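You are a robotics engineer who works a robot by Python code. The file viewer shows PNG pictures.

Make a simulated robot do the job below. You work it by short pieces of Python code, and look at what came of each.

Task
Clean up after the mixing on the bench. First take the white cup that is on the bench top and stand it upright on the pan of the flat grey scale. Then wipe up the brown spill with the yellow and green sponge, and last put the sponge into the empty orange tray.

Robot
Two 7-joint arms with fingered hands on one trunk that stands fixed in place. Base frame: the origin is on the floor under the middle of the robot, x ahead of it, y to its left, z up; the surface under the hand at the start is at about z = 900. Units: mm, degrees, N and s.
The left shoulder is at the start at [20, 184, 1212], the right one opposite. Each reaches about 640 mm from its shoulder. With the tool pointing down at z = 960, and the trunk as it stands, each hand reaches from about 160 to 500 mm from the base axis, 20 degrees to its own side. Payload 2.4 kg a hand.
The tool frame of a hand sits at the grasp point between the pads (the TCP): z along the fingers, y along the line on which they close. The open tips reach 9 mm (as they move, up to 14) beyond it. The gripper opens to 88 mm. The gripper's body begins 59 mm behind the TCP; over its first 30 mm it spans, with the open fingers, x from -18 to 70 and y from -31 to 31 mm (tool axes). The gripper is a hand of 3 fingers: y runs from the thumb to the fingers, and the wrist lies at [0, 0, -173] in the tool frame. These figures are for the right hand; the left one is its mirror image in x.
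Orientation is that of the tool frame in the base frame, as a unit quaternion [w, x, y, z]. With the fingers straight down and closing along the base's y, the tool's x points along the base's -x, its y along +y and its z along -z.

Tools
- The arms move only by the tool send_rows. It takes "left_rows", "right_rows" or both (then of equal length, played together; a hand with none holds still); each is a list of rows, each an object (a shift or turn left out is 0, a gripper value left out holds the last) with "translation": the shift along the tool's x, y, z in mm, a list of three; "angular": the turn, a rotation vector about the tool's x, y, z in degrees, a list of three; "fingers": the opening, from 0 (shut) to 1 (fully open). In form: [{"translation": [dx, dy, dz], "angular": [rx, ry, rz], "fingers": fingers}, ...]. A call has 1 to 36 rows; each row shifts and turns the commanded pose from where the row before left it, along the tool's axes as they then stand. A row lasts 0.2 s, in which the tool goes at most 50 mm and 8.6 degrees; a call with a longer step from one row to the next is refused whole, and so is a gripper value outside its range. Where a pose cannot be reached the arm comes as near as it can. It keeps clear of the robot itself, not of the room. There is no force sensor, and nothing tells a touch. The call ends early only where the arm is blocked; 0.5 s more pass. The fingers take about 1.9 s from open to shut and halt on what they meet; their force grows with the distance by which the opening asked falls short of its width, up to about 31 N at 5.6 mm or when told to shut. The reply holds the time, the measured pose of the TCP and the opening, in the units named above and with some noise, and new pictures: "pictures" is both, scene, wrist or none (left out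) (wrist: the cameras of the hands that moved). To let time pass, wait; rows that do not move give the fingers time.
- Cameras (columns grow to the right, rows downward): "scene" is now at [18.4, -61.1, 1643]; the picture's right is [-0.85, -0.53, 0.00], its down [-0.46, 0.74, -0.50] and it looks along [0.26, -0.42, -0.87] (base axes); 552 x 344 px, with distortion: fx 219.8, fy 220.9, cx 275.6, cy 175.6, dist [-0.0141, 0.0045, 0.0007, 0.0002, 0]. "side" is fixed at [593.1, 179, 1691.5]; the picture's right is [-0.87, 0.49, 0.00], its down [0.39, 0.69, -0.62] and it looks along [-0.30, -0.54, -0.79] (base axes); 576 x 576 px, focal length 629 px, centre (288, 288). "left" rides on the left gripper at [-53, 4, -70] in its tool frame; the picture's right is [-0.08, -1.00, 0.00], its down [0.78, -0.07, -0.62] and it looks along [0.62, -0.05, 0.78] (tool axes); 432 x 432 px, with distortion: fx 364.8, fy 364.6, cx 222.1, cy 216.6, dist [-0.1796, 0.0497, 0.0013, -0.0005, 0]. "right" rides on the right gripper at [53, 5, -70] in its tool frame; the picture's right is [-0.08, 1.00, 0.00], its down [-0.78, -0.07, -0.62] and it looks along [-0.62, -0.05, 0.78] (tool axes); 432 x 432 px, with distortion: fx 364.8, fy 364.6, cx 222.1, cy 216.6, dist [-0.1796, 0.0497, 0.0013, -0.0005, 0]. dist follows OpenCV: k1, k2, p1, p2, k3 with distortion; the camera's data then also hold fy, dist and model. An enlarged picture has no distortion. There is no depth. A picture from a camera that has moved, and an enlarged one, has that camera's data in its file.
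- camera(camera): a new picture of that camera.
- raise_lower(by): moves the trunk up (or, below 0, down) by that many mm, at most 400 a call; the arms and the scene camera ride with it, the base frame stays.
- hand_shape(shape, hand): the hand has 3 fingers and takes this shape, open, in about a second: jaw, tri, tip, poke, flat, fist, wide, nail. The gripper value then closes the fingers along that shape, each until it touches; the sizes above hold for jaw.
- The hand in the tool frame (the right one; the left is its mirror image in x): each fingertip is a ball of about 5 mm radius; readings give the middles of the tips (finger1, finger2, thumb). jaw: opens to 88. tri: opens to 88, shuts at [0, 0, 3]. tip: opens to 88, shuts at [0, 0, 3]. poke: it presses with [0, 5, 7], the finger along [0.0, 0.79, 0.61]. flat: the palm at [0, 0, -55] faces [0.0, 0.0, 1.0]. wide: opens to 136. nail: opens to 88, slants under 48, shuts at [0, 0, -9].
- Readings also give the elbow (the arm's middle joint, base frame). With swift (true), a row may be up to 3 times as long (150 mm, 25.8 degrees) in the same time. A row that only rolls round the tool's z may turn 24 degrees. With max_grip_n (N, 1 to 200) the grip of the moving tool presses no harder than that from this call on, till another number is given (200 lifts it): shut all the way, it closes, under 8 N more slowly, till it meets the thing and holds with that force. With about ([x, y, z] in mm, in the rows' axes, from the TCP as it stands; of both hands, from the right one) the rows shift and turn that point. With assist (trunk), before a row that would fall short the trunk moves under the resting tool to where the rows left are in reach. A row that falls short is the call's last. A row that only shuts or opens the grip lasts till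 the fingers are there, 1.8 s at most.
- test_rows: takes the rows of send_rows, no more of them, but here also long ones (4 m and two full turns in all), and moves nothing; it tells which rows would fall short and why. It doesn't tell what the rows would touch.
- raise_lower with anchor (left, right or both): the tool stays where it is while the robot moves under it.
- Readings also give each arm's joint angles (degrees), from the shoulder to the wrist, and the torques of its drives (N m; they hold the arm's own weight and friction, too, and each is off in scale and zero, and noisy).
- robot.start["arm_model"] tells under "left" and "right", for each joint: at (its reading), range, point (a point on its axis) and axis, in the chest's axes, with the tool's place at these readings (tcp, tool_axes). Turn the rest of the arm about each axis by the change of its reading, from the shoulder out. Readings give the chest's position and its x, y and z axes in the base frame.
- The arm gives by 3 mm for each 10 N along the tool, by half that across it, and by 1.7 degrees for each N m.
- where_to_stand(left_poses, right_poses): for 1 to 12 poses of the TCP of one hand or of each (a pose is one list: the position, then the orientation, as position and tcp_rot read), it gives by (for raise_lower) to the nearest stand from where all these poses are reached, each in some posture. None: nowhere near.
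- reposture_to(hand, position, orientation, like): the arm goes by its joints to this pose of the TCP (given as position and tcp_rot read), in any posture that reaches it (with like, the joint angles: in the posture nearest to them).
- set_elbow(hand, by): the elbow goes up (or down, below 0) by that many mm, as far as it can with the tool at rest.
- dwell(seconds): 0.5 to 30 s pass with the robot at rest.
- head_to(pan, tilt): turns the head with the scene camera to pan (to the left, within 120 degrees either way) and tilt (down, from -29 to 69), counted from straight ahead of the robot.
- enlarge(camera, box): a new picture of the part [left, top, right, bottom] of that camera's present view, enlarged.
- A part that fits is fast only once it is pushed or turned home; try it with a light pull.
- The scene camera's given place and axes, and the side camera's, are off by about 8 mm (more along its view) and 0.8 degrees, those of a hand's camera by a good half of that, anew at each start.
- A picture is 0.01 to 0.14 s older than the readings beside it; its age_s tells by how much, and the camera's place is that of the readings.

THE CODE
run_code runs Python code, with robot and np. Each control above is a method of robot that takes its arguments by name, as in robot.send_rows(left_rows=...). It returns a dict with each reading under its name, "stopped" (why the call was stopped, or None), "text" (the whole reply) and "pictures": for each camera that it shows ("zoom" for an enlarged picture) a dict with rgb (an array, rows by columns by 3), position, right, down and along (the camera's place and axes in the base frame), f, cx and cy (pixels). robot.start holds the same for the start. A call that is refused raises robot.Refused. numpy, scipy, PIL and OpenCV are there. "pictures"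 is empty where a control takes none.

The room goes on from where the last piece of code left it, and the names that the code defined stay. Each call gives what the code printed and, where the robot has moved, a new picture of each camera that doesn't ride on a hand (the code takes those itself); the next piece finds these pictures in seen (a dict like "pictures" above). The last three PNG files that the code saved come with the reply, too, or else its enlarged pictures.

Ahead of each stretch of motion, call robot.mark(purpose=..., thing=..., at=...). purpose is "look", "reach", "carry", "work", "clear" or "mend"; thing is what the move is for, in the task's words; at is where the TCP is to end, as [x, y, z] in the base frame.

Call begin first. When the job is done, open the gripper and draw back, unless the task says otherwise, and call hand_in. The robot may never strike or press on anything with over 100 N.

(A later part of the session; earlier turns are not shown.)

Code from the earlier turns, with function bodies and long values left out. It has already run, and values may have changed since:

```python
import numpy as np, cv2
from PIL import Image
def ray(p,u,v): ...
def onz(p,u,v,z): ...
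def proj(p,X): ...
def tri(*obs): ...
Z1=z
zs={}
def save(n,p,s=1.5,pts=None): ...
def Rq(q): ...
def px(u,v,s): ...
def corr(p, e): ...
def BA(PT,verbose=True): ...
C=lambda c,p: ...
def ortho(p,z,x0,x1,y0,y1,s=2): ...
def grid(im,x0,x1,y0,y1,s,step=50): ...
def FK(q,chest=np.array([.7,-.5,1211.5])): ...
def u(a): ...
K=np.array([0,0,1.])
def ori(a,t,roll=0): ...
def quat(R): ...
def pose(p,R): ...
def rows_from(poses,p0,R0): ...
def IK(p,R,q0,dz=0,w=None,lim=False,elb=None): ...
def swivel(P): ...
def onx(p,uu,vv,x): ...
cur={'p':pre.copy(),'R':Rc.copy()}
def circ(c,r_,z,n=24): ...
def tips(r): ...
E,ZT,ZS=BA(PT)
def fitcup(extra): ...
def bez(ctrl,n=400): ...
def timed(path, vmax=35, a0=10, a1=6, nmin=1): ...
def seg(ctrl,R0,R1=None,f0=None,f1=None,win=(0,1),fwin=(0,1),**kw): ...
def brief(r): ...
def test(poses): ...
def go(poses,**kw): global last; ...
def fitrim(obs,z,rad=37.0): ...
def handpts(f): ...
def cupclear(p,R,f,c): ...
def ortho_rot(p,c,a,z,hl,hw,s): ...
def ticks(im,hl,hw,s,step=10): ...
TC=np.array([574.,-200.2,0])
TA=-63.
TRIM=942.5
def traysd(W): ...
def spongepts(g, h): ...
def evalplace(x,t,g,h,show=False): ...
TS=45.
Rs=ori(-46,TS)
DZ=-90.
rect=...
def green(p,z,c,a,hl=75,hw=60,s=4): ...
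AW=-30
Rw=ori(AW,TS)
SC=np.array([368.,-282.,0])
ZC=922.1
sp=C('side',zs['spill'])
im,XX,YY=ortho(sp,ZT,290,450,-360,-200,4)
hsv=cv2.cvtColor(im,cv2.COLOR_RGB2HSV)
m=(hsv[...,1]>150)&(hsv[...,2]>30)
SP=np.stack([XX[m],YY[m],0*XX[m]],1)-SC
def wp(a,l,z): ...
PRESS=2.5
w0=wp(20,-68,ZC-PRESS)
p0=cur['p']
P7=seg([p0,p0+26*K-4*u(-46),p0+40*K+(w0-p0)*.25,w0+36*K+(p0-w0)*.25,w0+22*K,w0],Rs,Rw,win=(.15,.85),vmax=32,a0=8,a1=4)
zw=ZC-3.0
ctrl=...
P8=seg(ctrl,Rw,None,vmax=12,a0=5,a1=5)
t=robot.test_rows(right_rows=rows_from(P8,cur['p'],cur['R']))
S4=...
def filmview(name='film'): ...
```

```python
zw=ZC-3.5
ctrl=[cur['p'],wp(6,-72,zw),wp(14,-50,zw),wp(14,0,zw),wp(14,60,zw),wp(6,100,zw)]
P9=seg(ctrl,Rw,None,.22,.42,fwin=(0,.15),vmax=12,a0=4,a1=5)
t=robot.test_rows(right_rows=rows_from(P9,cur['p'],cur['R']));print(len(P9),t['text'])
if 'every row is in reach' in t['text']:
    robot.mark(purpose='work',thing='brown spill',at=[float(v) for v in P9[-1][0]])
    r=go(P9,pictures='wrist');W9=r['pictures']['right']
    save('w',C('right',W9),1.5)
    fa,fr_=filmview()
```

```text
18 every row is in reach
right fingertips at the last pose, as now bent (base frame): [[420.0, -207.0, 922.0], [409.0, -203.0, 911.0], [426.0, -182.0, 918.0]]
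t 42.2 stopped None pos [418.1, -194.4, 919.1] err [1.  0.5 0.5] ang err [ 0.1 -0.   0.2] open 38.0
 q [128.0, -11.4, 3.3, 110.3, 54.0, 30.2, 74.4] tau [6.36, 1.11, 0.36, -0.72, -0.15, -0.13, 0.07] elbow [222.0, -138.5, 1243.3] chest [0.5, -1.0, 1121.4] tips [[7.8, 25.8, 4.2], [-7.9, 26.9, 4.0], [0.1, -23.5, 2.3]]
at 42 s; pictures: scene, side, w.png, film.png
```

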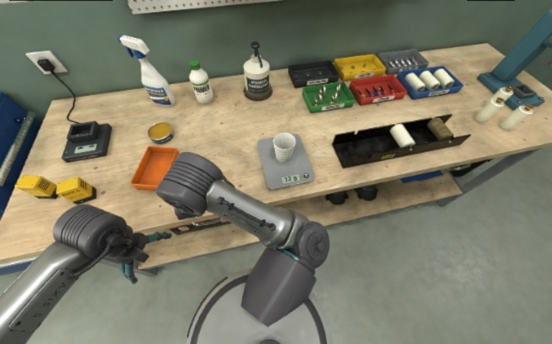

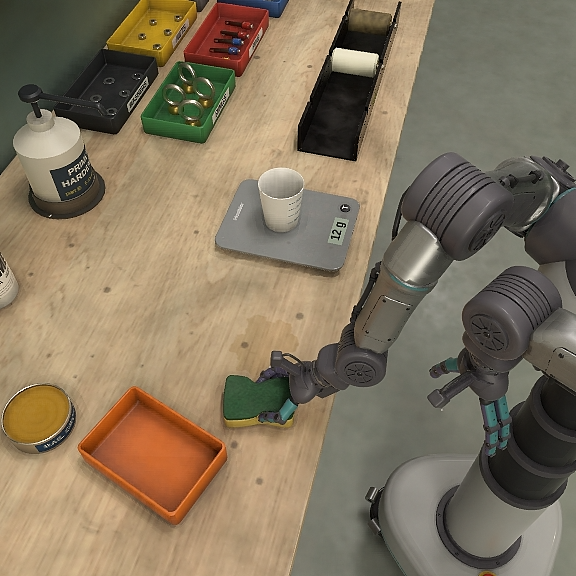

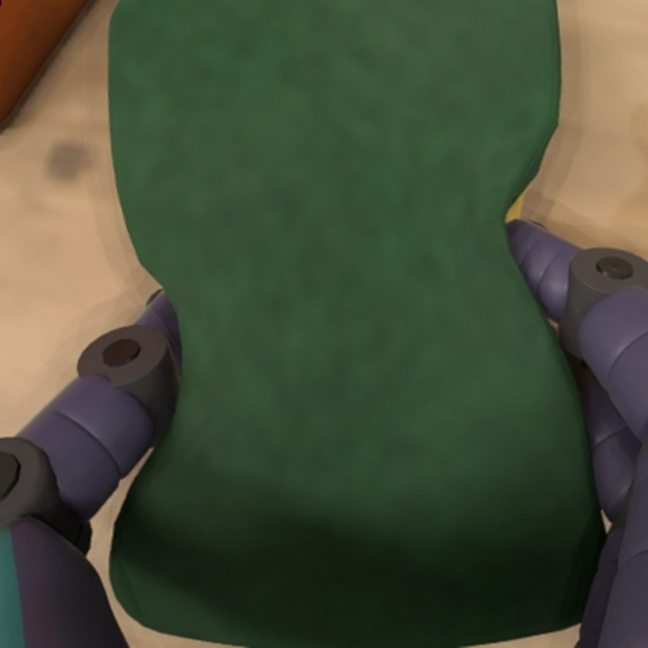

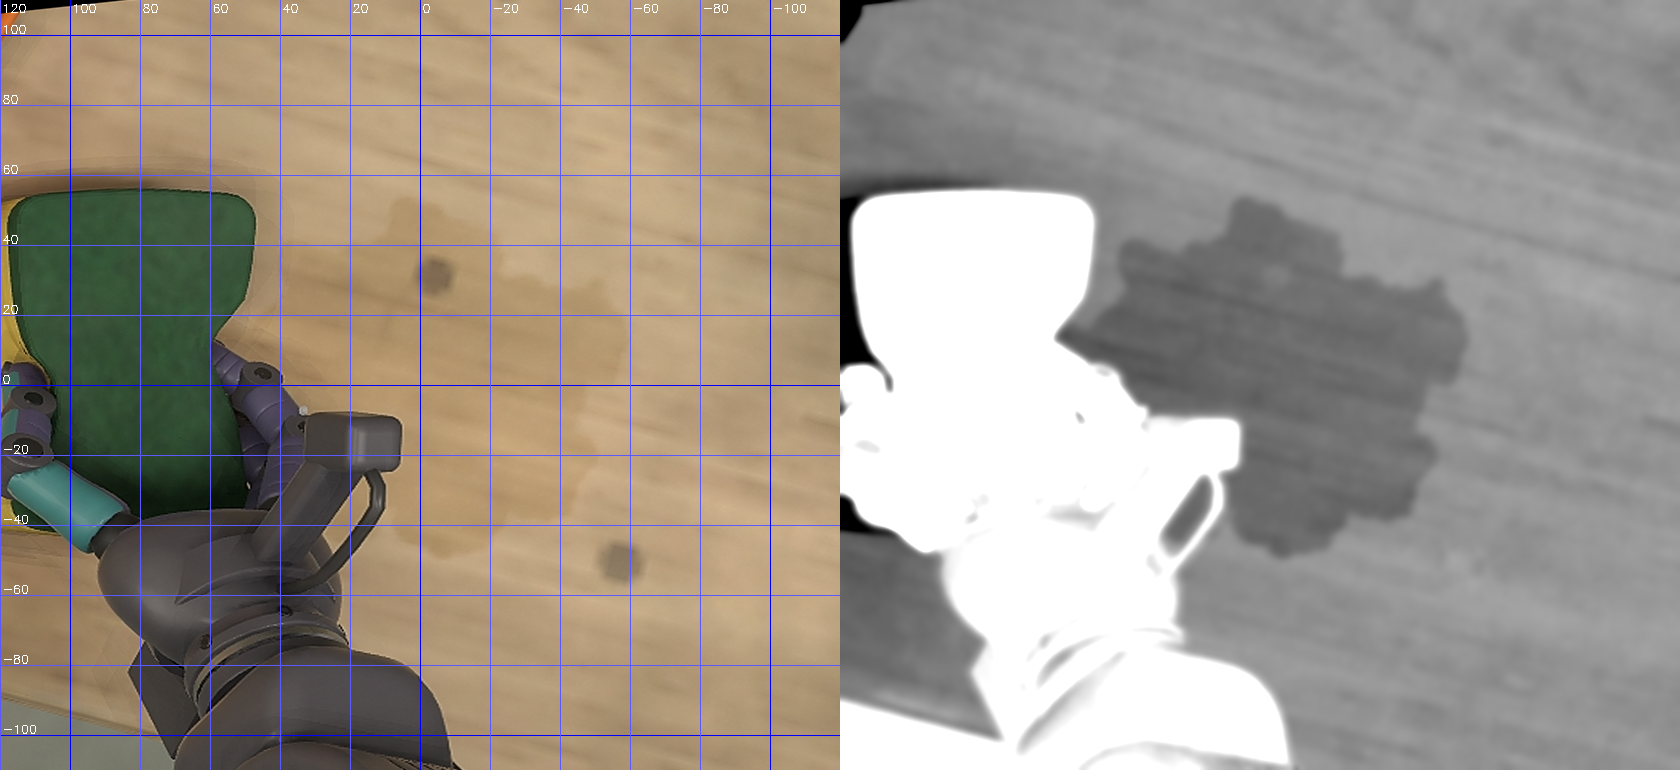

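```python
prev=C('side',S4)
cur_z=C('side',robot.enlarge(camera='side',box=[185,255,345,415])['pictures']['zoom'])
def samp(p,a,l,h=3):
    im,AA,LL=ortho_rot(p,SC+a*u(AW)+l*u(AW+90),AW,ZT,h,h,3);return im.reshape(-1,3).mean(0)
for nm,(ai,li),(ao,lo) in [('far tip',(46,0),(59,0)),('far left',(35,32),(47,32)),('far right',(36,-15),(36,-29)),('near',(-43,-8),(-55,-8)),('mid',(0,-10),(59,0)),('near2',(-33,-30),(-45,-32))]:
    out=[]
    for p in (prev,cur_z):
        i,o=samp(p,ai,li),samp(p,ao,lo);x=i/o;out.append(np.round(x/x[0],3).tolist()+[round(x[0],3)])
    print(nm,out)
ZZ=robot.enlarge(camera='side',box=[215,300,315,400])['pictures']['zoom'];save('zz',ZZ,1.5)
ZY=robot.enlarge(camera='side',box=[210,350,306,446])['pictures']['zoom'];save('zy',ZY,1.5)
```

```text
far tip [[1.0, 0.958, 0.868, np.float64(0.898)], [1.0, 0.963, 0.891, np.float64(0.909)]]
far left [[1.0, 0.962, 0.892, np.float64(0.905)], [1.0, 0.972, 0.911, np.float64(0.907)]]
far right [[1.0, 0.972, 0.906, np.float64(0.935)], [1.0, 0.974, 0.911, np.float64(0.916)]]
near [[1.0, 0.968, 0.891, np.float64(0.957)], [1.0, 0.976, 0.911, np.float64(0.997)]]
mid [[1.0, 0.948, 0.863, np.float64(0.947)], [1.0, 0.958, 0.894, np.float64(0.934)]]
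near2 [[1.0, 0.957, 0.87, np.float64(0.968)], [1.0, 0.963, 0.89, np.float64(0.95)]]
at 42 s; pictures: zz.png, zy.png
```

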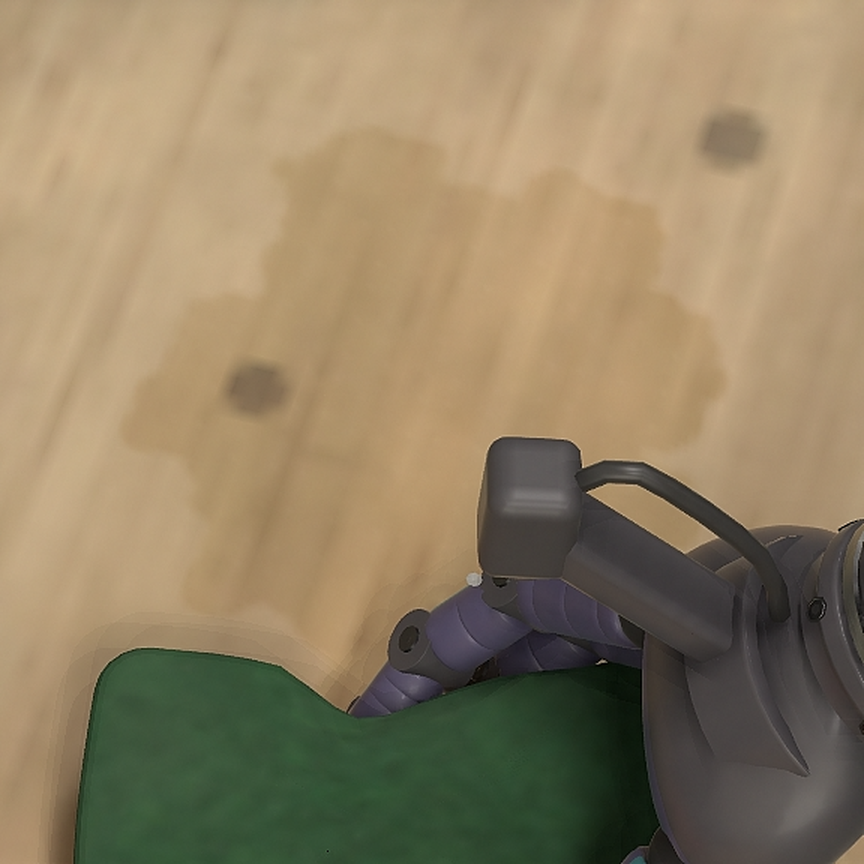

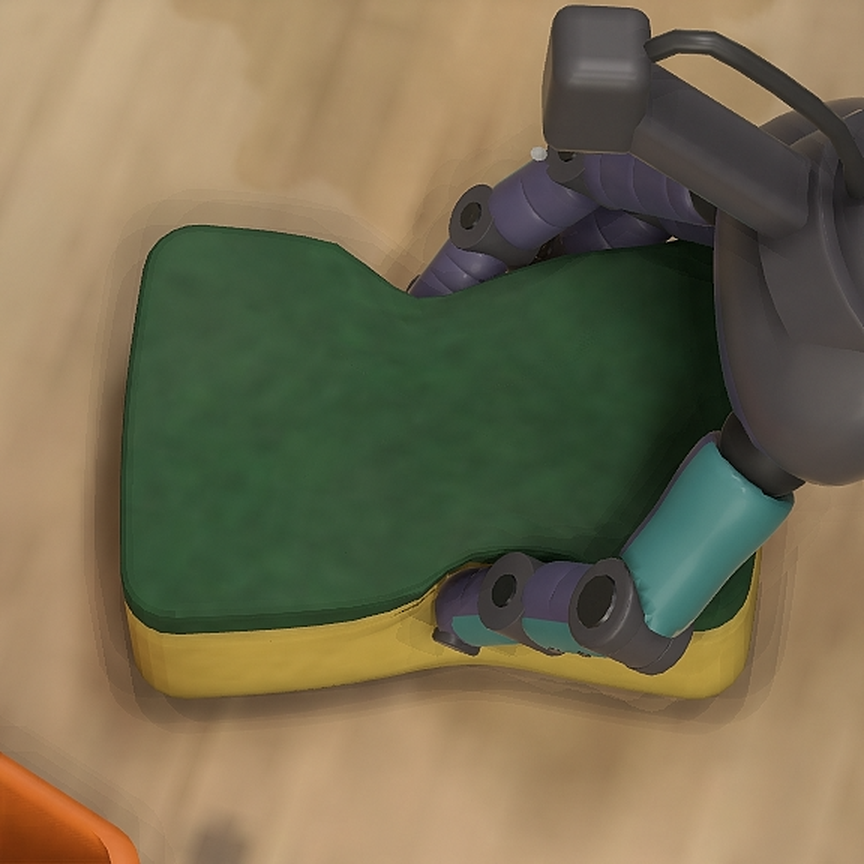

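```python
r=robot.dwell(seconds=6);last=r;brief(r)
z3=C('side',robot.enlarge(camera='side',box=[185,255,345,415])['pictures']['zoom'])
for nm,(ai,li),(ao,lo) in [('far tip',(46,0),(59,0)),('far left',(35,32),(47,32)),('far right',(36,-15),(36,-29)),('near',(-43,-8),(-55,-8)),('mid',(0,-10),(59,0)),('near2',(-33,-30),(-45,-32))]:
    out=[]
    for p in (prev,cur_z,z3):
        i,o=samp(p,ai,li),samp(p,ao,lo);x=i/o;out.append(round(float(x[2]/x[0]),3))
    print(nm,out)
fa,fr_=filmview()
```

```text
t 48.2 stopped None pos [418.0, -194.4, 918.6] err [0.9 0.5 0. ] ang err [ 0.1 -0.   0.1] open 36.0
 q [127.9, -11.3, 3.3, 110.3, 53.9, 30.3, 74.5] tau [5.81, 0.63, 0.26, -0.78, -0.07, -0.2, 0.03] elbow [222.0, -138.5, 1243.3] chest [0.6, -1.0, 1121.4] tips [[7.9, 24.9, 4.4], [-8.7, 25.8, 3.6], [-0.5, -22.8, 3.3]]
far tip [0.868, 0.891, 0.923]
far left [0.892, 0.911, 0.938]
far right [0.906, 0.911, 0.942]
near [0.891, 0.911, 0.942]
mid [0.863, 0.894, 0.924]
near2 [0.87, 0.89, 0.924]
at 48 s; pictures: scene, side, film.png
```

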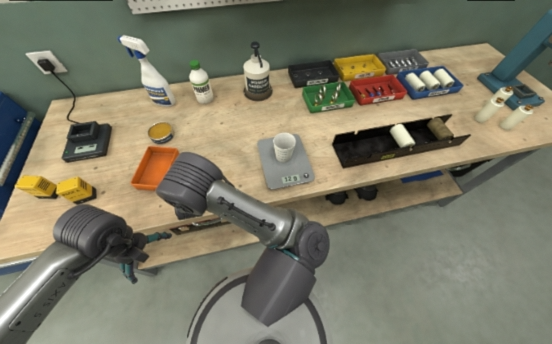

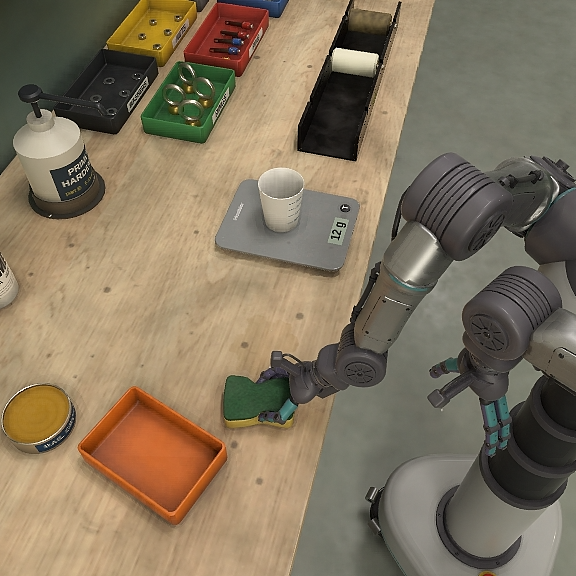

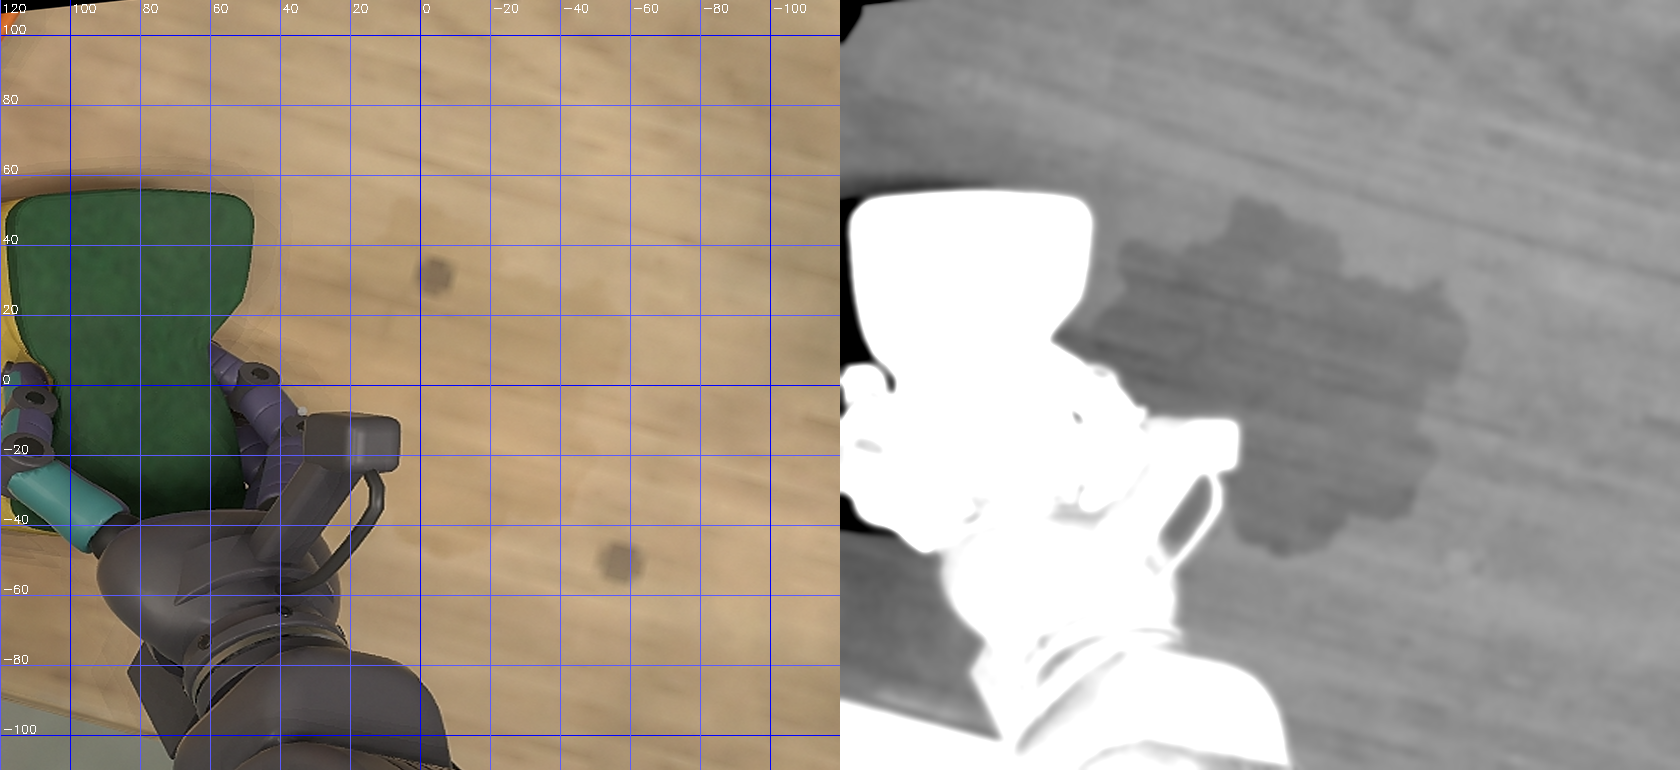

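```python
AT=27.;Rt=ori(AT,TS)
gt=TC-10*u(TA)-7*u(AT)+K*(ZC+3.5)
hov=gt+K*46
p0=cur['p']
def planT(win):
    return seg([p0,p0+40*K,p0+62*K+(hov-p0)*.2*np.array([1,1,0]),hov+8*K+(p0-hov)*.25*np.array([1,1,0]),hov],Rw,Rt,win=win,vmax=22,a0=8,a1=4)
for win in [(.15,1),(.35,1)]:
    PT_=planT(win);q=np.array(last['right_joint angles'])
    for p,R,f in PT_:
        q,e,P=IK(p,R,q,DZ);print(p,q,round(swivel(P)))
    print(max(np.linalg.norm(x['angular']) for x in rows_from(PT_,cur['p'],cur['R'])))
    try: test(PT_+[(gt+23*K,Rt,None),(gt,Rt,None)])
    except Exception as ex: print(ex)
```

```text
[ 417.3 -194.9  924.7] [129.1 -11.7   3.2 110.9  54.8  29.6  73.9] -5
[ 418.7 -194.9  938.4] [132.1 -12.7   2.6 111.4  57.3  27.1  71.8] -7
[ 426.1 -194.9  957.5] [135.7 -10.2   2.4 112.1  52.7  24.2  69.3] -6
[ 443.2 -194.8  970.4] [136.8  -4.7   2.6 109.6  44.   21.   65.4] -2
[ 464.2 -194.8  975.7] [135.3   1.    3.1 104.3  36.   16.8  60.9] 3
[ 485.8 -194.7  977.9] [132.6   6.5   4.6  97.2  28.8  11.1  56. ] 8
[ 507.4 -194.6  978.2] [128.5  11.5   7.2  88.3  22.7   3.9  50.7] 13
[ 526.4 -194.6  977.1] [123.7  15.1  10.6  78.6  18.4  -4.1  45.5] 17
[ 541.5 -194.5  975.5] [118.8  17.1  13.9  69.   15.9 -11.8  41.1] 20
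[ 552.6 -194.5  973.7] [114.4  17.8  16.6  60.3  14.6 -18.6  37.7] 22
[ 559.8 -194.5  972.3] [110.9  17.7  18.3  53.5  14.2 -23.6  35.6] 23
[ 563.2 -194.5  971.6] [109.1  17.5  19.1  49.7  14.  -26.3  34.6] 24
7.926026271222768
14 every row is in reach
right fingertips at the last pose, as now bent (base frame): [[583.0, -213.0, 928.0], [573.0, -219.0, 917.0], [555.0, -173.0, 923.0]]
[ 417.3 -194.9  924.7] [129.1 -11.7   3.2 110.9  54.8  29.6  73.9] -5
[ 418.7 -194.9  938.4] [132.1 -12.7   2.6 111.4  57.3  27.1  71.8] -7
[ 426.1 -194.9  957.5] [135.3 -15.2   0.4 110.1  63.1  21.6  67. ] -11
[ 443.2 -194.8  970.4] [135.3 -19.1  -4.1 105.   74.4  14.6  57.5] -16
[ 464.2 -194.8  975.7] [134.5  -9.5  -0.8 101.6  59.9  15.3  55.6] -7
[ 485.8 -194.7  977.9] [132.4  -0.5   2.2  96.5  48.   12.7  50.4] 1
[ 507.4 -194.6  978.2] [128.9   6.6   4.8  88.9  39.4   6.4  43.7] 8
[ 526.4 -194.6  977.1] [124.6  11.2   7.2  79.7  33.7  -2.1  37.6] 12
[ 541.5 -194.5  975.5] [119.9  13.6   9.2  70.1  30.3 -10.8  33. ] 15
[ 552.6 -194.5  973.7] [115.5  14.5  10.6  61.1  28.4 -18.5  30. ] 16
[ 559.8 -194.5  972.3] [111.9  14.6  11.5  53.8  27.5 -24.4  28.3] 16
[ 563.2 -194.5  971.6] [109.9  14.5  11.8  49.8  27.1 -27.5  27.7] 16
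10.364803585445157
14 every row is in reach
right fingertips at the last pose, as now bent (base frame): [[583.0, -213.0, 929.0], [573.0, -219.0, 917.0], [555.0, -173.0, 924.0]]
at 48 s; pictures: scene, side
```

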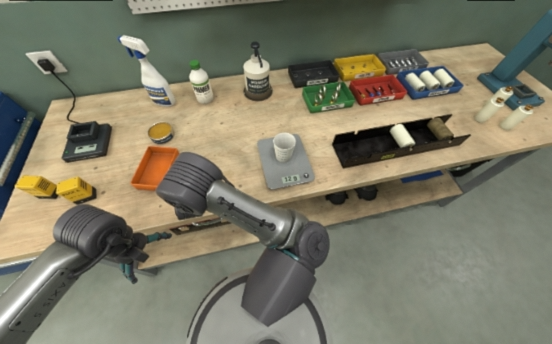

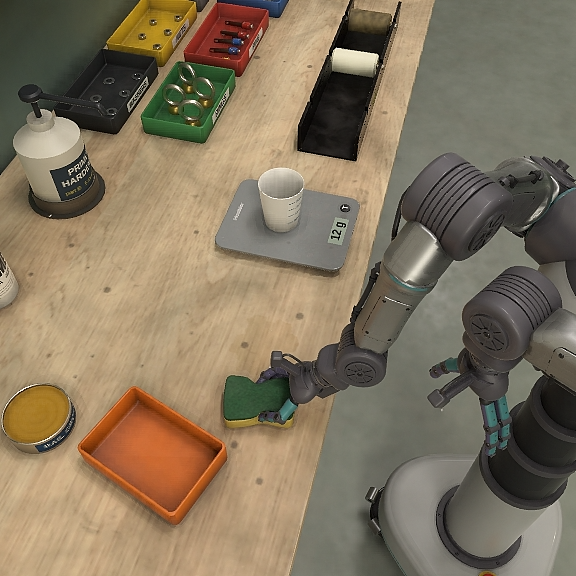

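```python
PT_=planT((.15,1))
robot.mark(purpose='carry',thing='yellow and green sponge',at=[float(v) for v in gt])
r=go(PT_,pictures='wrist');WT=r['pictures']['right']
wt=C('right',WT)
save('w',wt,1.5,rect(TC,TA,75.5,51,TRIM))
S5=robot.enlarge(camera='side',box=[60,365,240,545])['pictures']['zoom'];save('s5',C('side',S5),1.5,rect(TC,TA,75.5,51,TRIM))
fa,fr_=filmview()
```

```text
t 51.1 stopped None pos [564.7, -195.5, 970.5] err [ 1.5 -1.  -1.1] ang err [0.  0.3 0.3] open 36.8
 q [108.4, 16.6, 17.6, 47.6, 16.5, -28.1, 33.5] tau [9.18, -0.04, 0.91, -1.78, 0.14, 0.2, 0.0] elbow [249.3, -244.5, 1173.1] chest [0.9, -1.0, 1121.3] tips [[7.6, 24.0, 4.3], [-8.3, 24.6, 4.0], [-0.3, -24.0, 3.4]]
at 51 s; pictures: scene, side, w.png, s5.png, film.png
```

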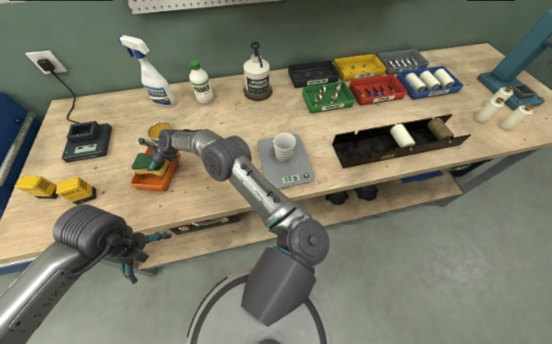

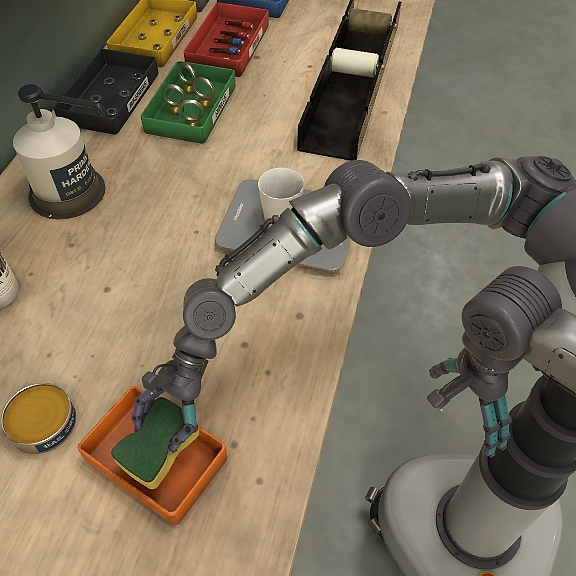

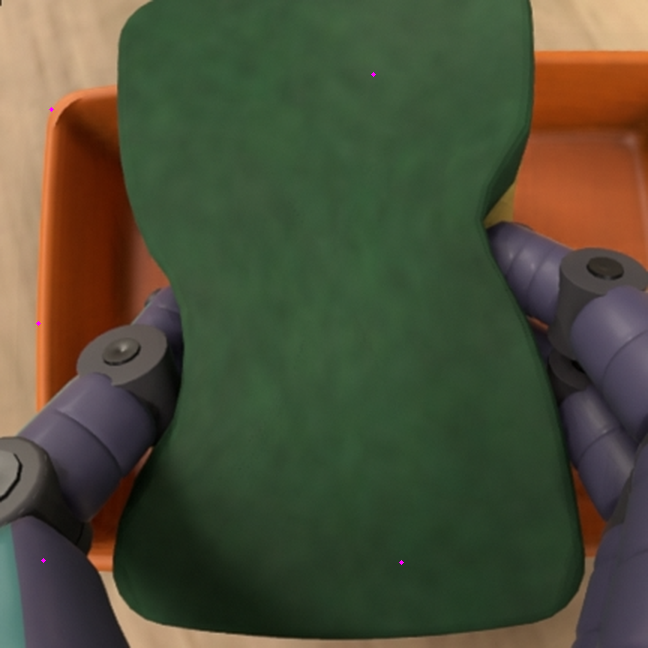

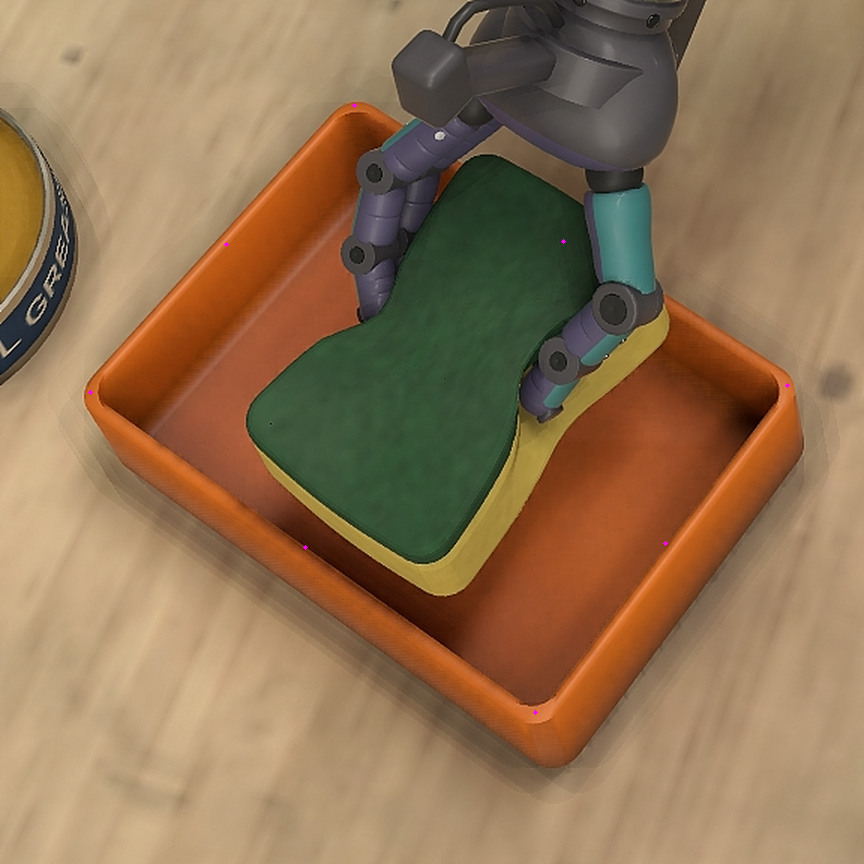

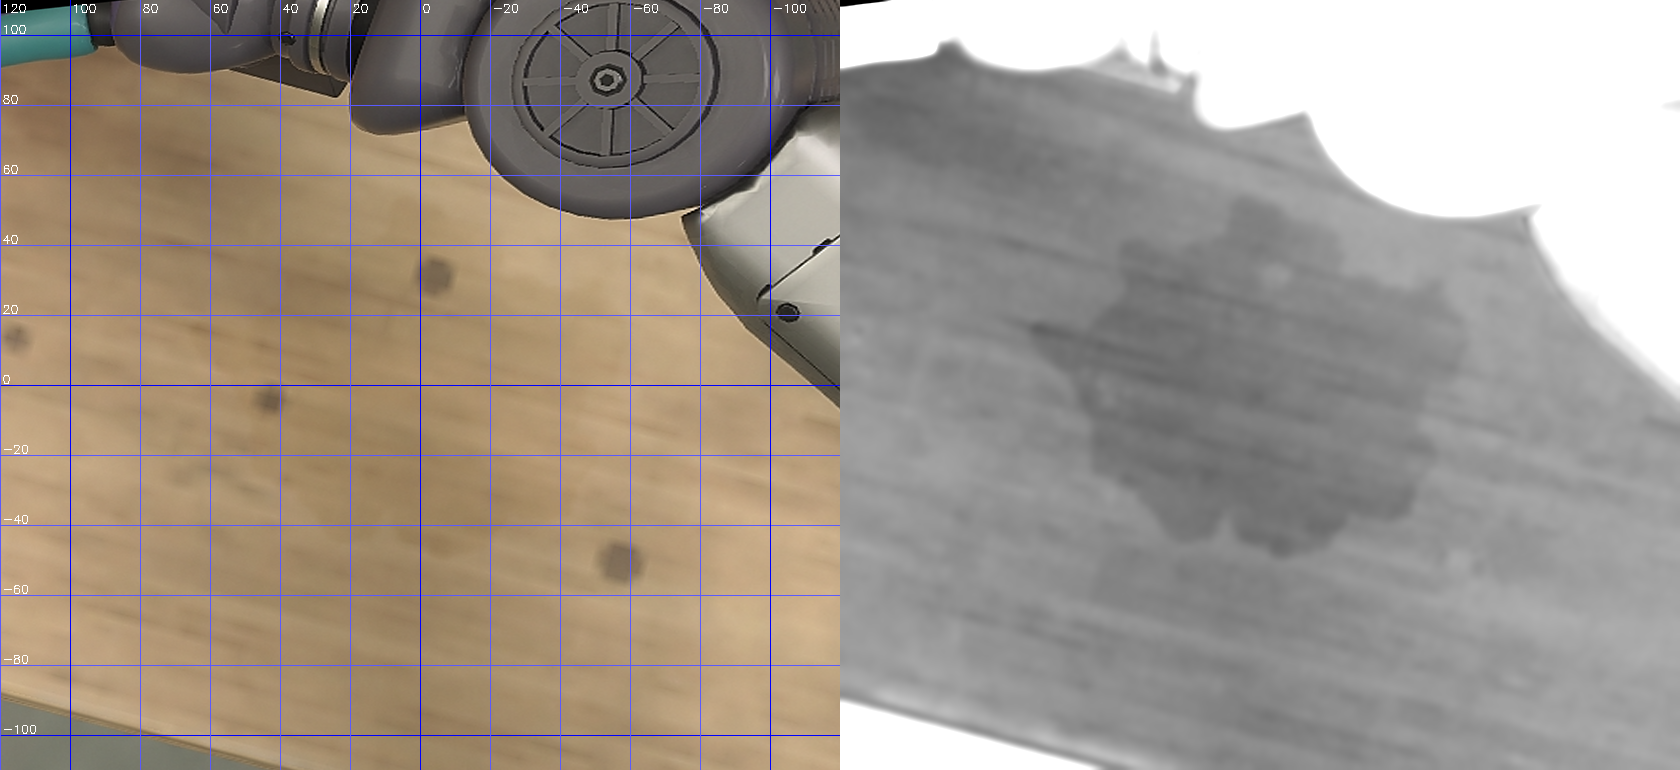

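```python
SZ=robot.enlarge(camera='scene',box=[120,135,190,200])['pictures']['zoom']
zt=981.
ims=[ticks(ortho_rot(p,TC,AT,zt,70,60,4.5)[0],70,60,4.5) for p in (C('side',S5),wt,C('scene',SZ))]
Image.fromarray(np.hstack(ims)).save('o1.png')
ims=[ticks(ortho_rot(p,TC,AT,TRIM,70,85,3.2)[0],70,85,3.2) for p in (C('side',S5),wt,C('scene',SZ))]
Image.fromarray(np.hstack(ims)).save('o2.png')
print((np.array(last['right_position'])-TC)@u(AT),(np.array(last['right_position'])-TC)@u(AT+90))
```

```text
-6.152605326175917 8.409842311263082
at 51 s; pictures: o1.png, o2.png
```

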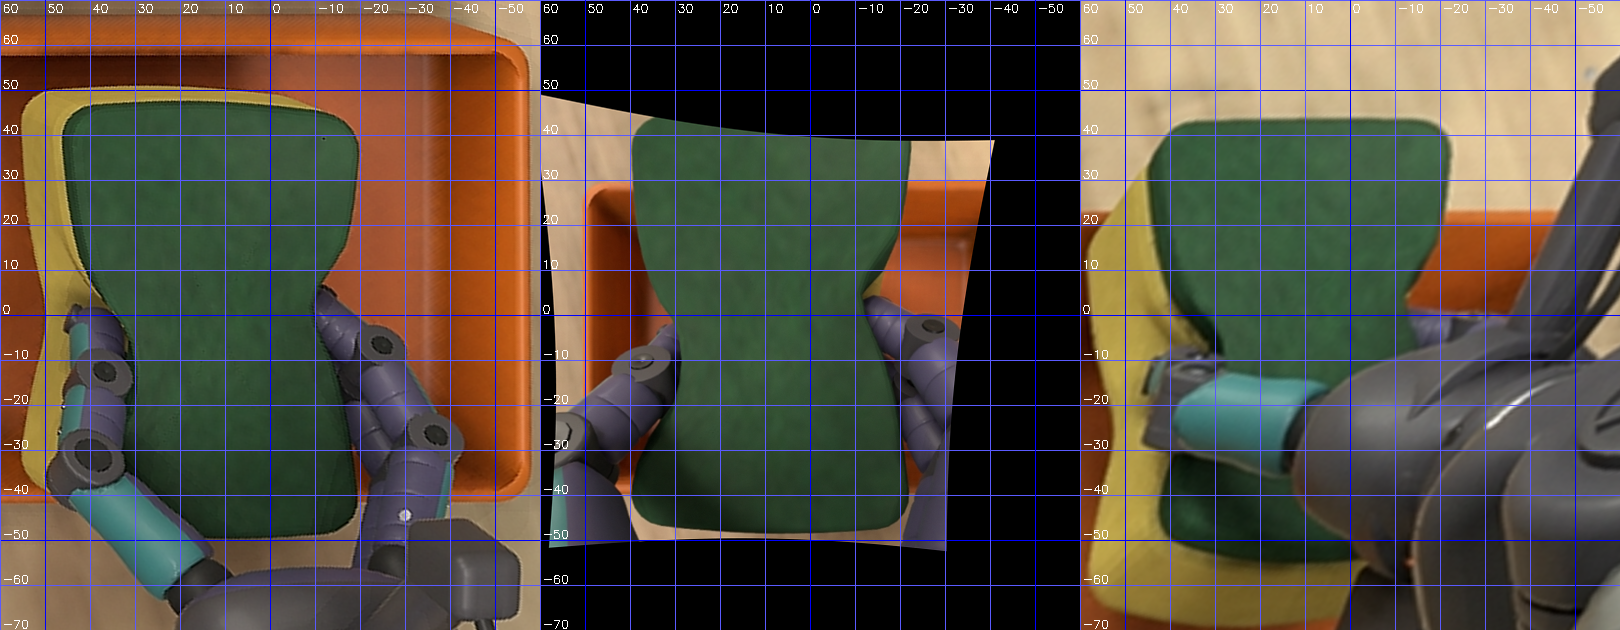

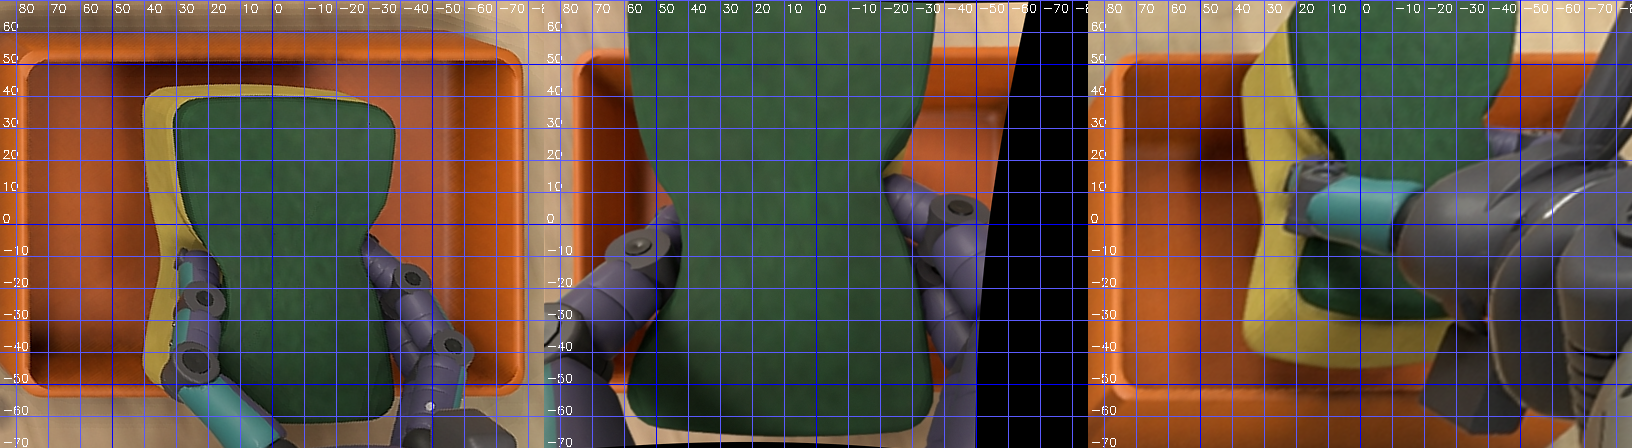

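```python
p0=cur['p'];gt=p0+2.0*u(AT)-1.5*u(AT+90);gt[2]=926.0
P10=seg([p0,np.r_[gt[:2],p0[2]-6],gt+15*K,gt],Rt,None,vmax=12,a0=5,a1=3)
t=robot.test_rows(right_rows=rows_from(P10,cur['p'],cur['R']));print(len(P10),t['text'])
if 'every row is in reach' in t['text']:
    robot.mark(purpose='carry',thing='yellow and green sponge',at=[float(v) for v in gt])
    r=go(P10,pictures='wrist');WT=r['pictures']['right']
    save('w',C('right',WT),1.5)
    S5=robot.enlarge(camera='side',box=[60,365,240,545])['pictures']['zoom'];save('s5',C('side',S5),1.5,rect(TC,TA,75.5,51,TRIM))
    SZ=robot.enlarge(camera='scene',box=[120,135,190,200])['pictures']['zoom'];save('sz',SZ,2)
```

```text
7 every row is in reach
right fingertips at the last pose, as now bent (base frame): [[585.0, -213.0, 929.0], [575.0, -219.0, 918.0], [557.0, -173.0, 924.0]]
t 53.0 stopped None pos [567.5, -194.3, 927.5] err [1.8 0.6 1.5] ang err [0.1 0.1 0.2] open 37.4
 q [99.5, 16.4, 21.0, 41.4, 17.5, -26.5, 29.6] tau [8.64, -0.43, 0.72, -1.51, 0.06, 0.01, 0.02] elbow [254.5, -241.3, 1136.9] chest [0.8, -1.0, 1121.3] tips [[7.6, 24.0, 4.3], [-7.5, 26.1, 4.2], [-0.1, -25.3, 3.1]]
at 53 s; pictures: scene, side, w.png, s5.png, sz.png
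```

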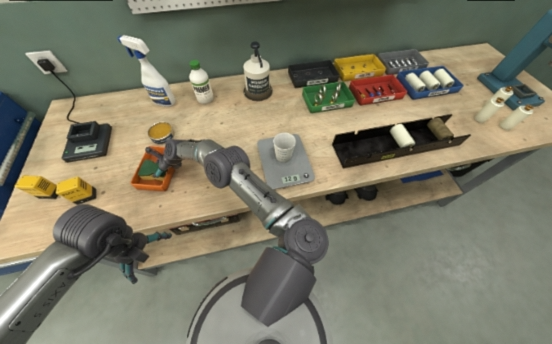

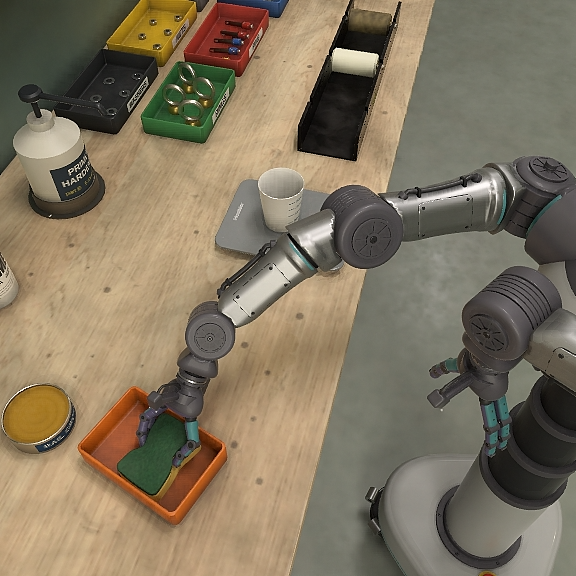

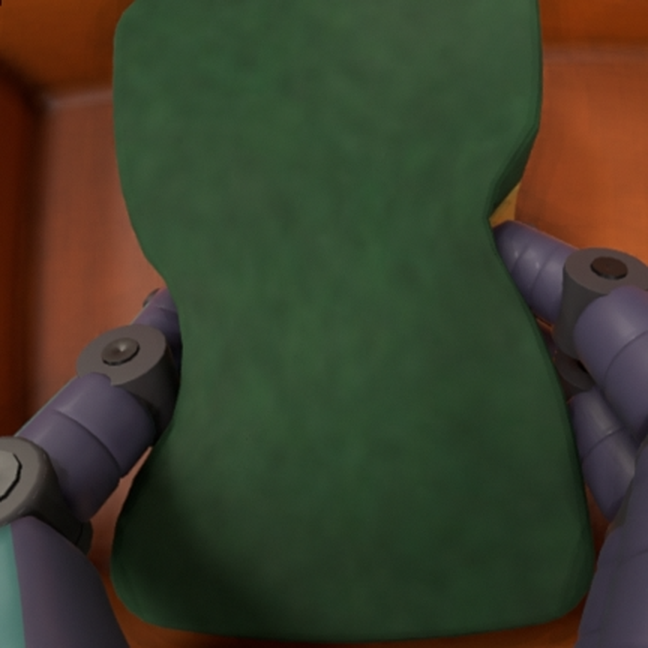

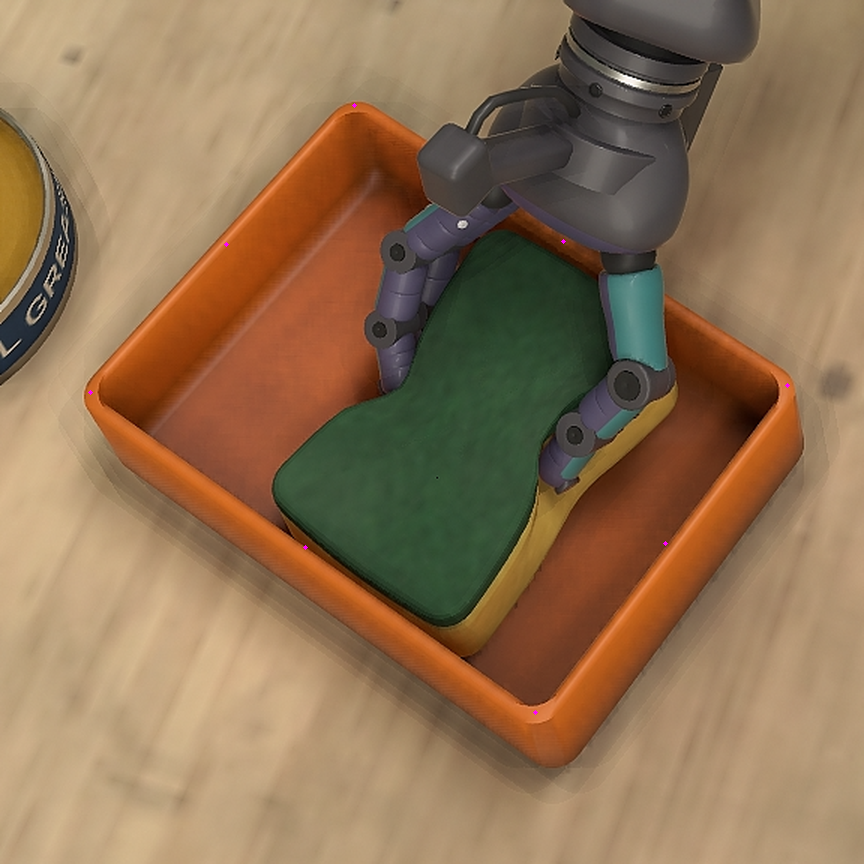

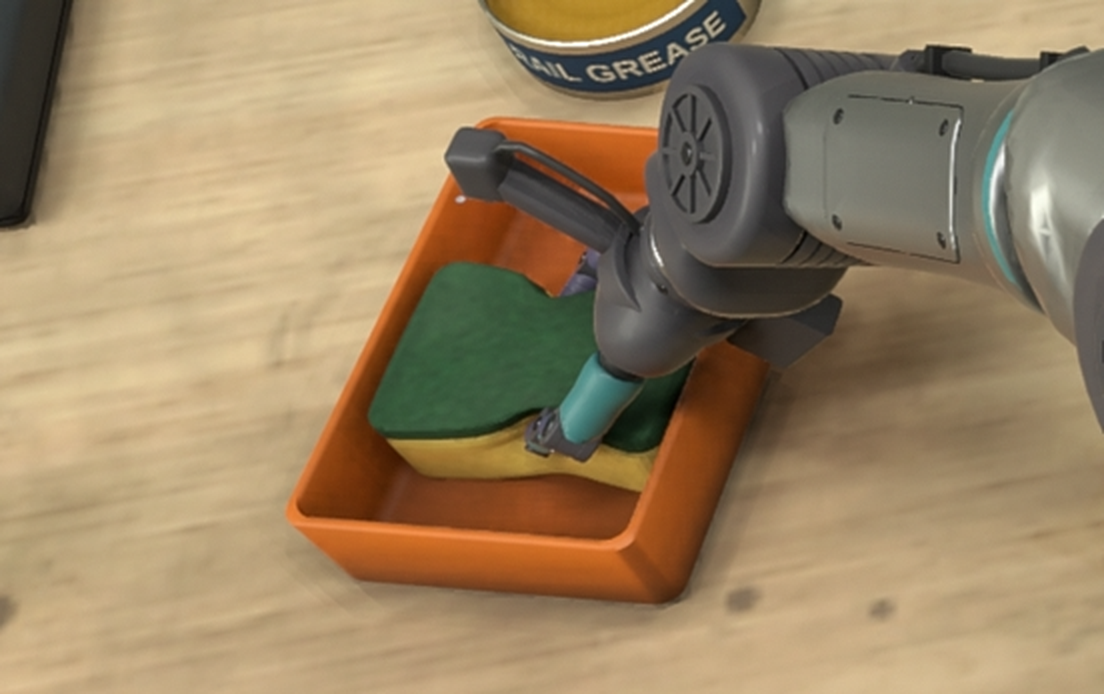

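```python
p0=cur['p'];end=p0-62*u(AT-10)+112*K
P11=[(p0,Rt,1.0)]+seg([p0,p0+45*K,p0+80*K-12*u(AT),end],Rt,None,1,1,vmax=28,a0=8,a1=7)
H=handpts(1.0);print([round(float((traysd(p+np.array([1.8,.6,1.5])+H[:,:3]@R.T)-H[:,3]).min()),1) for p,R,f in P11])
t=robot.test_rows(right_rows=rows_from(P11,cur['p'],cur['R']));print(len(P11),t['text'])
if 'every row is in reach' in t['text']:
    robot.mark(purpose='clear',thing='yellow and green sponge',at=[float(v) for v in end])
    r=go(P11,max_grip_n=200,pictures='wrist');WT=r['pictures']['right']
    save('w',C('right',WT),1.5)
    S5=robot.enlarge(camera='side',box=[60,290,330,560])['pictures']['zoom'];save('s5',C('side',S5),1.5,rect(TC,TA,75.5,51,TRIM))
    SZ=robot.enlarge(camera='scene',box=[120,110,330,220])['pictures']['zoom'];save('sz',SZ,2)
```

```text
[8.9, 11.5, 11.5, 18.0, 36.5, 52.8, 64.6, 74.2, 80.5, 83.5]
10 every row is in reach
right fingertips at the last pose, as now bent (base frame): [[526.0, -231.0, 1041.0], [517.0, -238.0, 1030.0], [498.0, -190.0, 1036.0]]
t 56.1 stopped None pos [507.2, -212.4, 1037.1] err [ 0.8  0.6 -0.9] ang err [0.1 0.3 0.2] open 86.2
 q [133.7, 24.2, 11.2, 78.6, 14.5, -21.7, 33.2] tau [7.11, -2.07, 1.04, -2.02, 0.08, 0.06, 0.06] elbow [199.1, -279.2, 1258.2] chest [0.8, -1.0, 1121.3] tips [[8.0, 48.4, 3.5], [-8.1, 50.4, 2.1], [0.0, -50.2, 1.4]]
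at 56 s; pictures: scene, side, w.png, s5.png, sz.png
```

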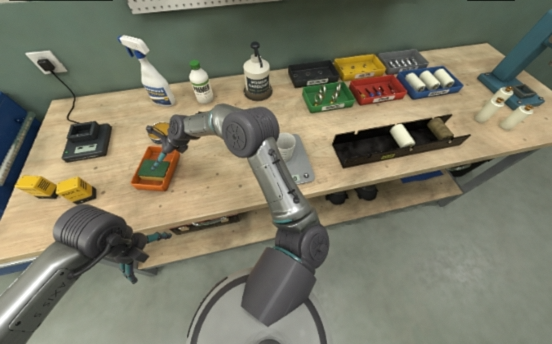

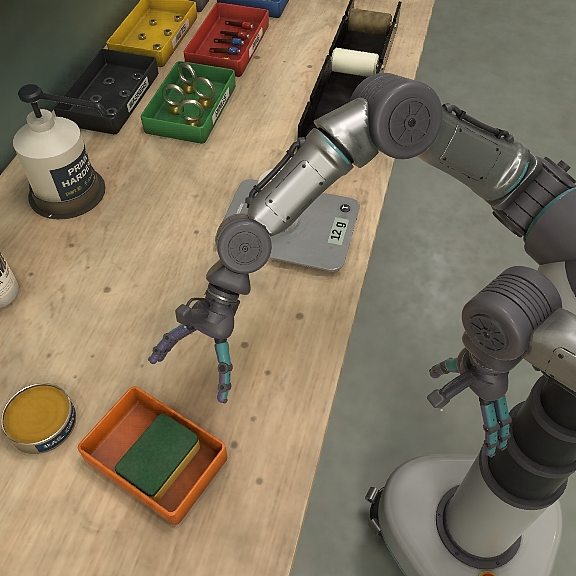

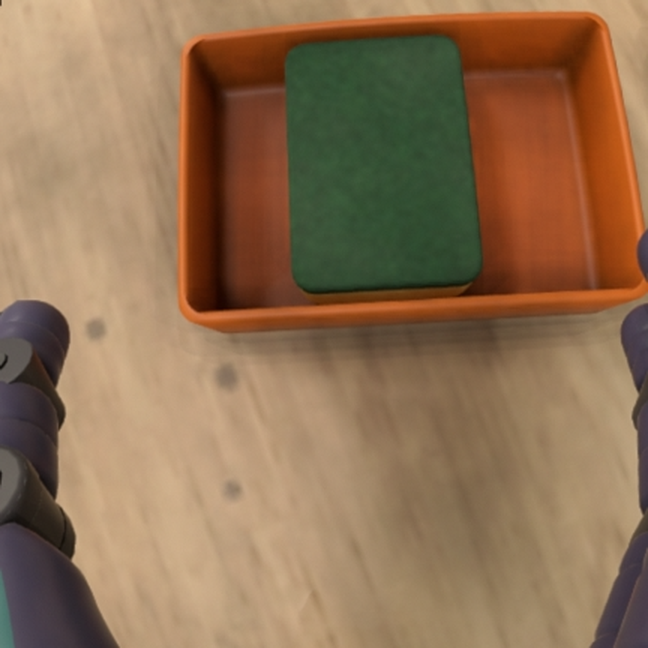

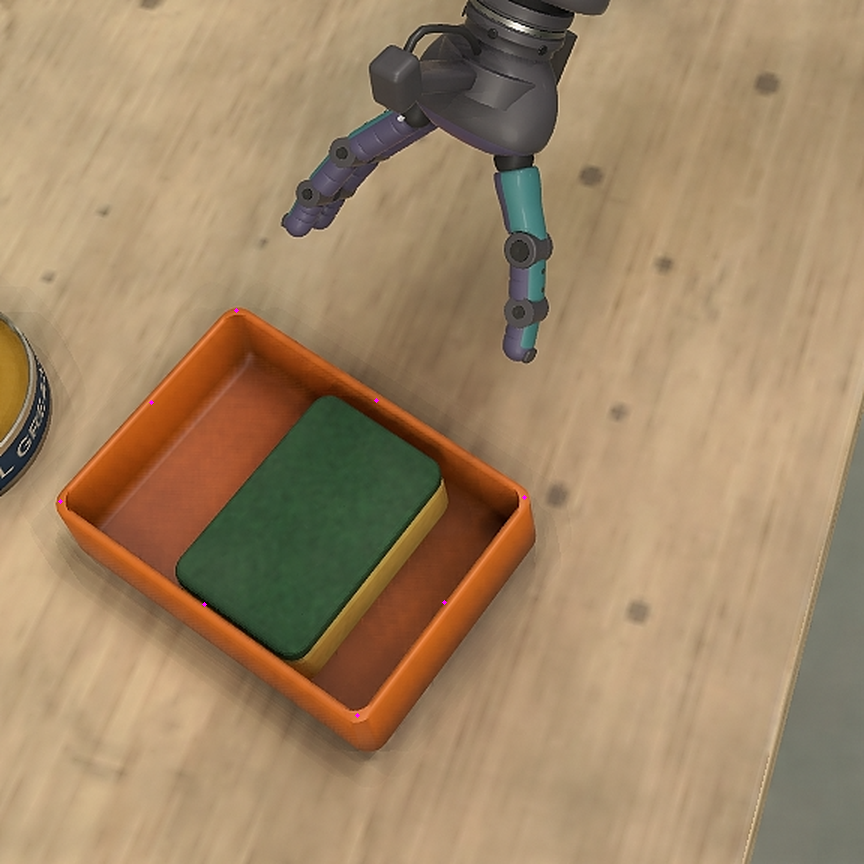

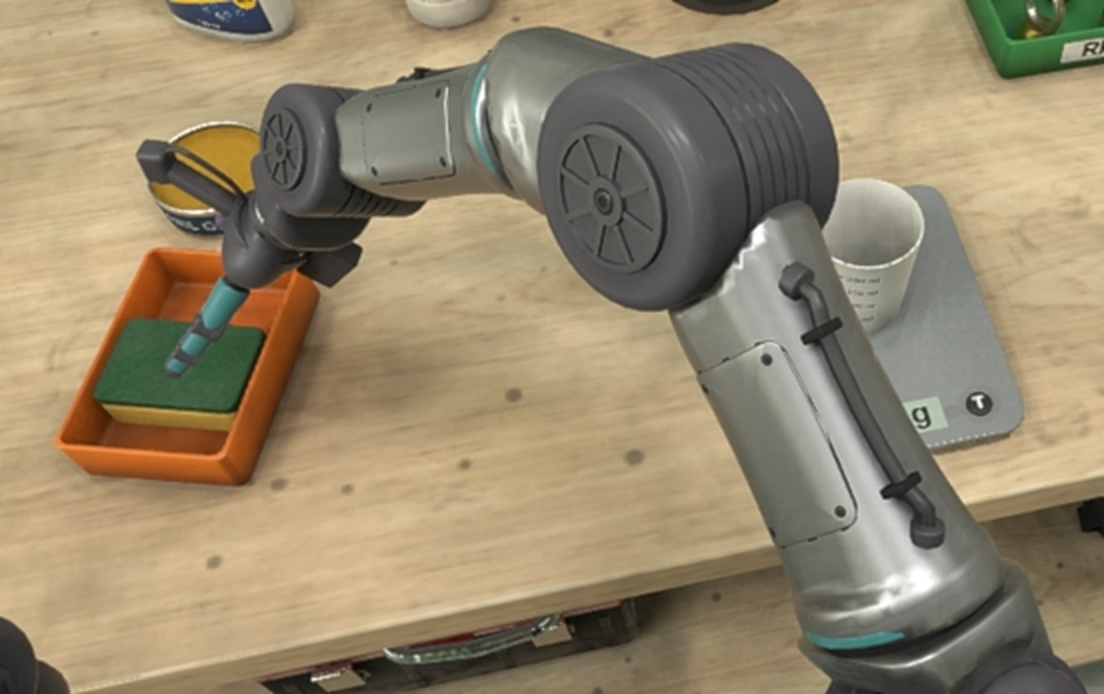

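```python
fa,fr_=filmview()
ZZ=robot.enlarge(camera='side',box=[205,290,325,410])['pictures']['zoom'];save('zz',ZZ,1.3)
```

```text
at 56 s; pictures: film.png, zz.png
```

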